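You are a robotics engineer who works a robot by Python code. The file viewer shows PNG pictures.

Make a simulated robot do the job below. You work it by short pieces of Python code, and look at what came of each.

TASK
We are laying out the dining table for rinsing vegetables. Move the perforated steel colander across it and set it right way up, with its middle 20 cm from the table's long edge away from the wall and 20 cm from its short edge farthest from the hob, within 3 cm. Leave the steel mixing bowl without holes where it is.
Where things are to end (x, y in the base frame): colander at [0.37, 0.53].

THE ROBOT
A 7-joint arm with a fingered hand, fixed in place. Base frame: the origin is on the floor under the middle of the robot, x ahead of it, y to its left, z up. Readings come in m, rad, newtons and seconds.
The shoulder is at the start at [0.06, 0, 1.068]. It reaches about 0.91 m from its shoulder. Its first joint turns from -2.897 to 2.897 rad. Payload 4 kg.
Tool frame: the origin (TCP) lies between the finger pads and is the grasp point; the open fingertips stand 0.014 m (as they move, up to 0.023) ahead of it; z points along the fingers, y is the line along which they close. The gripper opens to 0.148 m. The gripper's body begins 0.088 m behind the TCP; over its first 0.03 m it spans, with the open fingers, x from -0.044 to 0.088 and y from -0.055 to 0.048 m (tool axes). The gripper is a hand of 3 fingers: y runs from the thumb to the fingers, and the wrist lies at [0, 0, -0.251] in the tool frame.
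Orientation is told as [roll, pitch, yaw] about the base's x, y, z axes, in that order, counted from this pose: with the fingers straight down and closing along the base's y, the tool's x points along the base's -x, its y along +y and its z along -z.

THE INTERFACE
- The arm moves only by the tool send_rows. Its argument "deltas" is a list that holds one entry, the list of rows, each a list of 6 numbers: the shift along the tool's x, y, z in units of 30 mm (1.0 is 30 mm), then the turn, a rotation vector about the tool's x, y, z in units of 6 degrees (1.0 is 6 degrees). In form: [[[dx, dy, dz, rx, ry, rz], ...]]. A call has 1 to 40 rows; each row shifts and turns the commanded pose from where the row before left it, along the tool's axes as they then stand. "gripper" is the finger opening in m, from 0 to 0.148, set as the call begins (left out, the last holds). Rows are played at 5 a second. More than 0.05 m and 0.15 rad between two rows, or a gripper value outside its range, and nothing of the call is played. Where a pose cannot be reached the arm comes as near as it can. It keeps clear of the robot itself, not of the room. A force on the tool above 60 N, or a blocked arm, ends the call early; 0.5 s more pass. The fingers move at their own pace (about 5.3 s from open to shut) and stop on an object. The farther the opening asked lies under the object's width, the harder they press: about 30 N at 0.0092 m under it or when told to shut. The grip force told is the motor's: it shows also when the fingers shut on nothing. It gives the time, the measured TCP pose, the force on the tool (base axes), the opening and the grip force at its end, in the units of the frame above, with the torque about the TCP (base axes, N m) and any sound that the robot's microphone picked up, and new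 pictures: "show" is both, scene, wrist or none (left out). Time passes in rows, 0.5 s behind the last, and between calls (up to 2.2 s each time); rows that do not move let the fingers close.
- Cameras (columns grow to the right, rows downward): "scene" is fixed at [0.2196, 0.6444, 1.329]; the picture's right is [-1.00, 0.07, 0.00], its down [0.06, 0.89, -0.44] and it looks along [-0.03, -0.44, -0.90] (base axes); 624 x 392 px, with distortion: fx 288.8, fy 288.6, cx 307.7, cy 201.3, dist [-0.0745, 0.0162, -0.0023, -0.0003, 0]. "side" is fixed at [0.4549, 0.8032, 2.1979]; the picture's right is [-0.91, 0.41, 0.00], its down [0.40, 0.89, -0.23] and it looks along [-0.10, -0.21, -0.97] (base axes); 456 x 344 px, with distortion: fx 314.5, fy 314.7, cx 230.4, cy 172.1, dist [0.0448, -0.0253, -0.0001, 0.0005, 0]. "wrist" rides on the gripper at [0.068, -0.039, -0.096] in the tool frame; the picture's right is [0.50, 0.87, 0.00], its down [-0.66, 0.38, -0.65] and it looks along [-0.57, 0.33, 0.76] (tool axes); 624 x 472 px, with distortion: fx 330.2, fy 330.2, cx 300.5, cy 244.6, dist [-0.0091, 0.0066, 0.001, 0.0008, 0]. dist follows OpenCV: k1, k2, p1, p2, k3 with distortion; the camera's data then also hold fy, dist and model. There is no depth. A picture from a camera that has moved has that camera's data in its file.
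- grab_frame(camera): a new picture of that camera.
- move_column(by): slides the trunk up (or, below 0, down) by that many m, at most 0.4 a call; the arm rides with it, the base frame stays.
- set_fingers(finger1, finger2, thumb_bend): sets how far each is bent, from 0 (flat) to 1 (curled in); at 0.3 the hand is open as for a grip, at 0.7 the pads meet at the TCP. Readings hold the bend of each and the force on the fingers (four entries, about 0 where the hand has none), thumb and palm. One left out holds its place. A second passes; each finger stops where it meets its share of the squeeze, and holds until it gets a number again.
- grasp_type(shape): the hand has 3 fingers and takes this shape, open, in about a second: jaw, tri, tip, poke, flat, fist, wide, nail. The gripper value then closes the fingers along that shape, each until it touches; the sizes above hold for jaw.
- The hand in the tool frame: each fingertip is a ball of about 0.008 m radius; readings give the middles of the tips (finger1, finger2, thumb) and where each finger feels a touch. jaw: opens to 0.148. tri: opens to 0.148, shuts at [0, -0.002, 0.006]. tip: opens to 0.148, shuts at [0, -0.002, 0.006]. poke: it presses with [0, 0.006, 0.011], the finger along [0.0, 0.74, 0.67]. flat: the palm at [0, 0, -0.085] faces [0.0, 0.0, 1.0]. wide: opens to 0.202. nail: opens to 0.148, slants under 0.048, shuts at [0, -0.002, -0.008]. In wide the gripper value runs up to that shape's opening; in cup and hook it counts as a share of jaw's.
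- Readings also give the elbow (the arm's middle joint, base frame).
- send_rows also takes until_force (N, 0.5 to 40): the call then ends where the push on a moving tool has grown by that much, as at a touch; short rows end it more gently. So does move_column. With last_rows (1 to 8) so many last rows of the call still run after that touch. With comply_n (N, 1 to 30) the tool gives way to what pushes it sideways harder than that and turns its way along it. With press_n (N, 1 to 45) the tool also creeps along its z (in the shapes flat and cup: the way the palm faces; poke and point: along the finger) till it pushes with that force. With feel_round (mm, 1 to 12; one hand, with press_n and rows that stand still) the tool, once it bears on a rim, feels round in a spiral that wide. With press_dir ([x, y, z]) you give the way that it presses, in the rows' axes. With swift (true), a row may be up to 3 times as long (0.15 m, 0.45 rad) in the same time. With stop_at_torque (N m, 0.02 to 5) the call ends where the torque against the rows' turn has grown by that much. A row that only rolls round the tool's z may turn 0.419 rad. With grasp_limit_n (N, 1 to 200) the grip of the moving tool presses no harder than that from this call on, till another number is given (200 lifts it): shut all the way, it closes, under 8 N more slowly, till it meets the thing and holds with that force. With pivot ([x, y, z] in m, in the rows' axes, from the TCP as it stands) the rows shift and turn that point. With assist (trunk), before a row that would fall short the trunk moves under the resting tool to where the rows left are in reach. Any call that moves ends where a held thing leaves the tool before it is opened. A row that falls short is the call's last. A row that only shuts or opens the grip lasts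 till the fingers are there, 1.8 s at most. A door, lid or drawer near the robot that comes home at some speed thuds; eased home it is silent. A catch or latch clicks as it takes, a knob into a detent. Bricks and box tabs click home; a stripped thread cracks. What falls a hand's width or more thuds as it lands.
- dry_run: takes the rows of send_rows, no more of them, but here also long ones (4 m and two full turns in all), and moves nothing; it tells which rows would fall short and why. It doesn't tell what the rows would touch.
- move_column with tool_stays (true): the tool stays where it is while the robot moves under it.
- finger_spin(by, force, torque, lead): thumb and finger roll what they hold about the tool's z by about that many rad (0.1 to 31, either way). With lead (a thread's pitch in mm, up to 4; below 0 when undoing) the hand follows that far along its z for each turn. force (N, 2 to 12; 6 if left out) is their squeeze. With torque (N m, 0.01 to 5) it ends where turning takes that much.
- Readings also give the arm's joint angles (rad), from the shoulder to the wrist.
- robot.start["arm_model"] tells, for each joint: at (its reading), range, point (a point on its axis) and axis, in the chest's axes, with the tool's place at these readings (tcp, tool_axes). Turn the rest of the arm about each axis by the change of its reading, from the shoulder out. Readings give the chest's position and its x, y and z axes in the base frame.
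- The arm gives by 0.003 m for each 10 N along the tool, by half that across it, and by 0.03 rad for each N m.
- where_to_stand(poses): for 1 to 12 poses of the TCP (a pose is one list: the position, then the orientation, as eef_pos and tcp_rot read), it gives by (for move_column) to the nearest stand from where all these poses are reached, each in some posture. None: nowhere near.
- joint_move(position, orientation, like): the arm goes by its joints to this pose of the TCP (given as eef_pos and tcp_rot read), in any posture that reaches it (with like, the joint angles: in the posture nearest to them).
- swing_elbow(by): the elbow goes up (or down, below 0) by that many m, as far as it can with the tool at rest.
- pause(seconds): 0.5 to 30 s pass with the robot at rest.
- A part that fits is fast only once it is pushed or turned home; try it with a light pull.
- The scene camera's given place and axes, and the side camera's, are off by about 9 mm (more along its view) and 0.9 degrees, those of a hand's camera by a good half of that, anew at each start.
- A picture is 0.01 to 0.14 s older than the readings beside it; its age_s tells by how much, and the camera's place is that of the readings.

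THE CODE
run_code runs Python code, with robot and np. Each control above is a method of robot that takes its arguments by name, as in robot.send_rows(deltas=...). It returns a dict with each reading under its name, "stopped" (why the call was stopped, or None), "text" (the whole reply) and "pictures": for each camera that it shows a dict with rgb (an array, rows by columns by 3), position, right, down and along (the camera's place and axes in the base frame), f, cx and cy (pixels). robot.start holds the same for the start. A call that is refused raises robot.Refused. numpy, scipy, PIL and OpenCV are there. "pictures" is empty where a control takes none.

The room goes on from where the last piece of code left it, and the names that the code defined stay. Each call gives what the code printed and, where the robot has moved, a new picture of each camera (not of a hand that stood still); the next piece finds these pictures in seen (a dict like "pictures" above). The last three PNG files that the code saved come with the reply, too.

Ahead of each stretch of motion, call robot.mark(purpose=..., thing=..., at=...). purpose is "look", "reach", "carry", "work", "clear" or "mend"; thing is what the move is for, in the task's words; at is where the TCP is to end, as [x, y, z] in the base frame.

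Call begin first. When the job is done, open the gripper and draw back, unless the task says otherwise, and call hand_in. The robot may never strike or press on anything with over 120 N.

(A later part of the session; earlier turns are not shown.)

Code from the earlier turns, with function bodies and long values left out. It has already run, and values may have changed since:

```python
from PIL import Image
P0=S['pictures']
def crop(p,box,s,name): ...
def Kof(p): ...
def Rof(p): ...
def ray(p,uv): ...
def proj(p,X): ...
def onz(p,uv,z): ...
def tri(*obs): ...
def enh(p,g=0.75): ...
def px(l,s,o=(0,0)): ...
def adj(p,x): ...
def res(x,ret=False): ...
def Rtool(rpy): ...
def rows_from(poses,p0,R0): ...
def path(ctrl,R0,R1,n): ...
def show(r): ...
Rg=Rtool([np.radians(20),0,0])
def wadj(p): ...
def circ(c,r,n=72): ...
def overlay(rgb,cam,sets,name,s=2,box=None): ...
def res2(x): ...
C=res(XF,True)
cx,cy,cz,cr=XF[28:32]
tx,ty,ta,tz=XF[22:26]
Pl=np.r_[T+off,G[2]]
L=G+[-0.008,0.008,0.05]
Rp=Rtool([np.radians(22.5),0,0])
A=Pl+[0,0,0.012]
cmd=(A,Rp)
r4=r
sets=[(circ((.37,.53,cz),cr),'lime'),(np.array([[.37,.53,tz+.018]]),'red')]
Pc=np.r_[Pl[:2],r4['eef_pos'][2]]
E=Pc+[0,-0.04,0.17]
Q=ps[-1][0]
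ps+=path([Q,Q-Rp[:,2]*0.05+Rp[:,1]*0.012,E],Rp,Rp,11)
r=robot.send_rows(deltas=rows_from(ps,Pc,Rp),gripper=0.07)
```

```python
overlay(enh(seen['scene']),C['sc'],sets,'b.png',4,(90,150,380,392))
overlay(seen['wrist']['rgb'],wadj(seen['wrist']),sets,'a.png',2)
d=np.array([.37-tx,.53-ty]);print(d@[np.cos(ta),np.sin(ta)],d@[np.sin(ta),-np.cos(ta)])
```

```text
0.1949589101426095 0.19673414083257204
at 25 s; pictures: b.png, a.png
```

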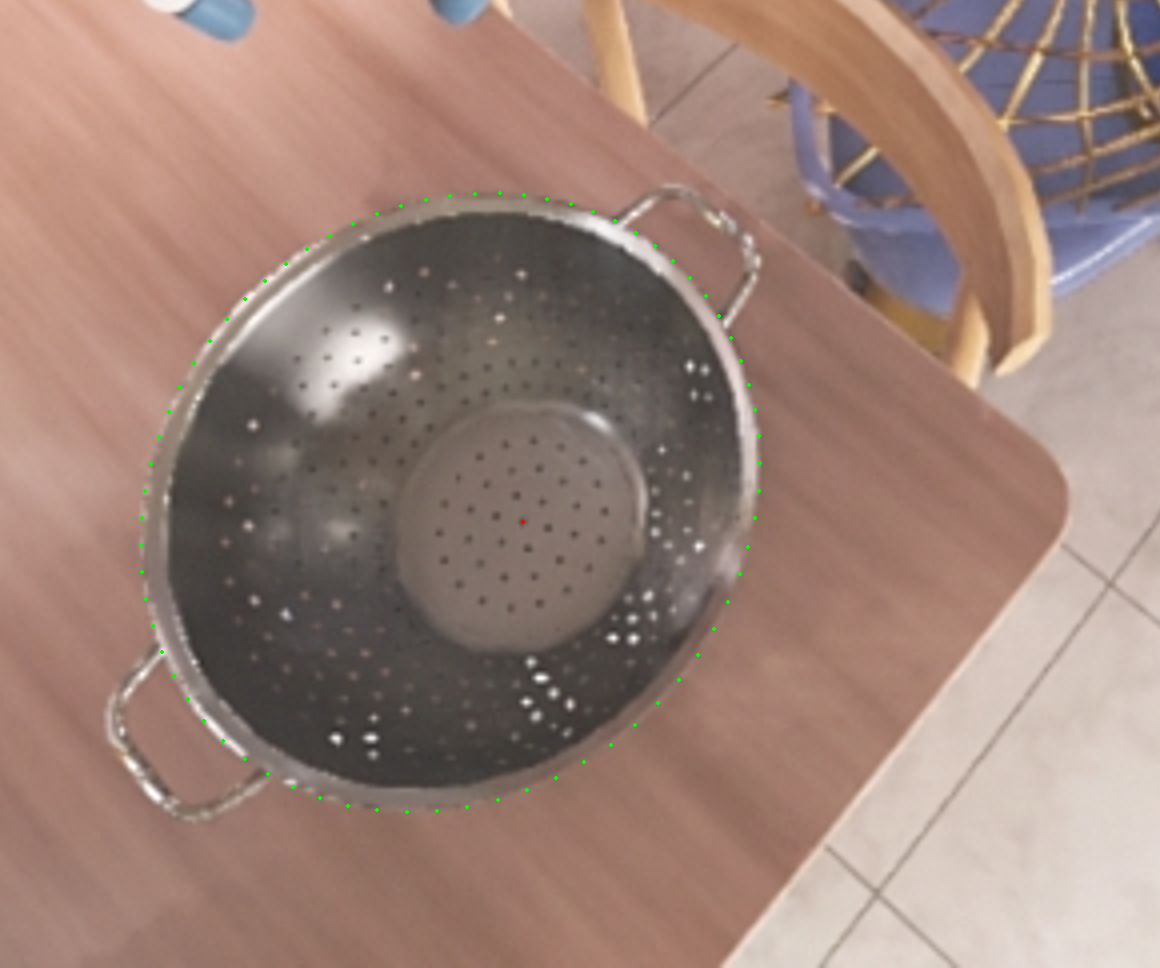

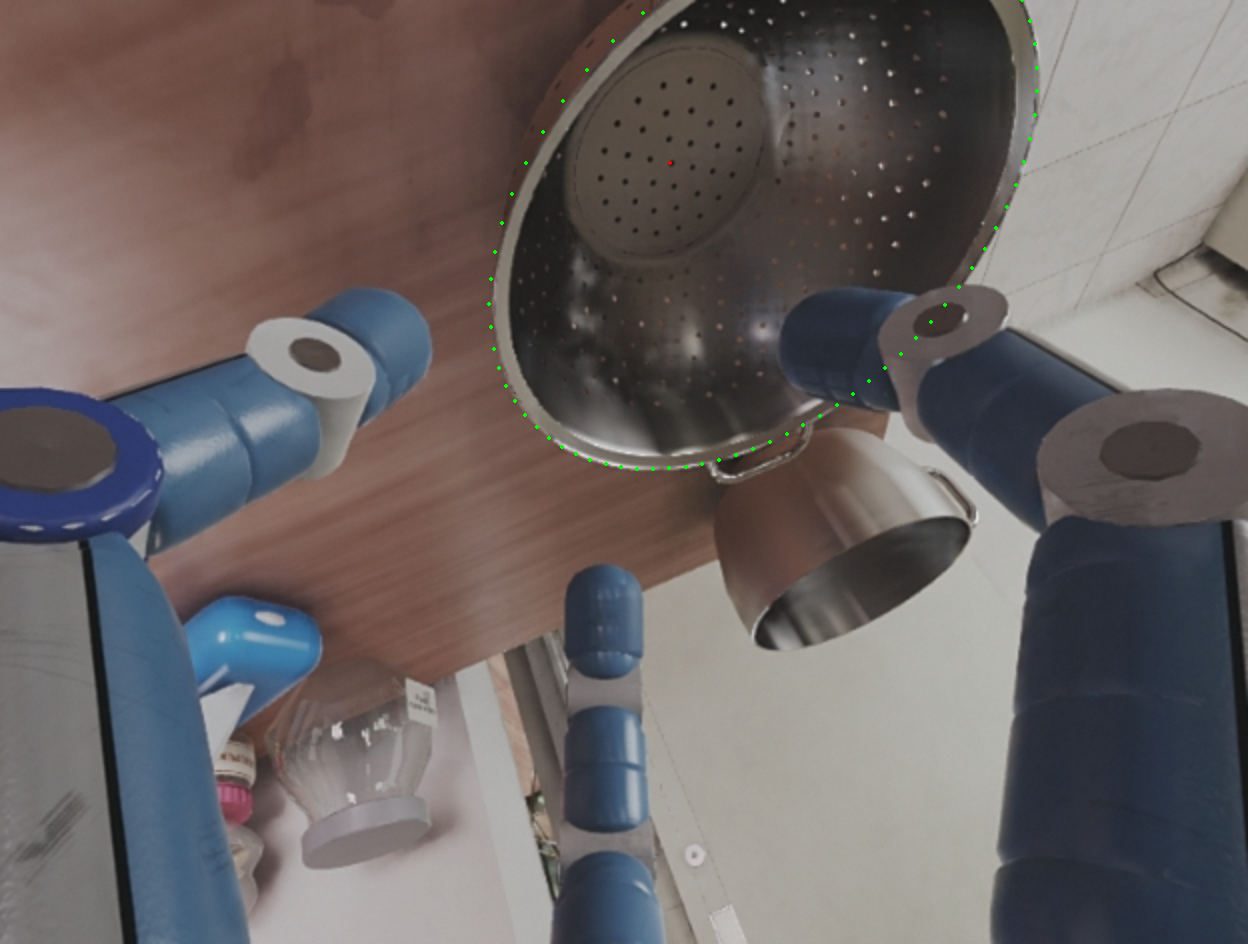

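Request:
hand_in()

```text
Handed in.
```

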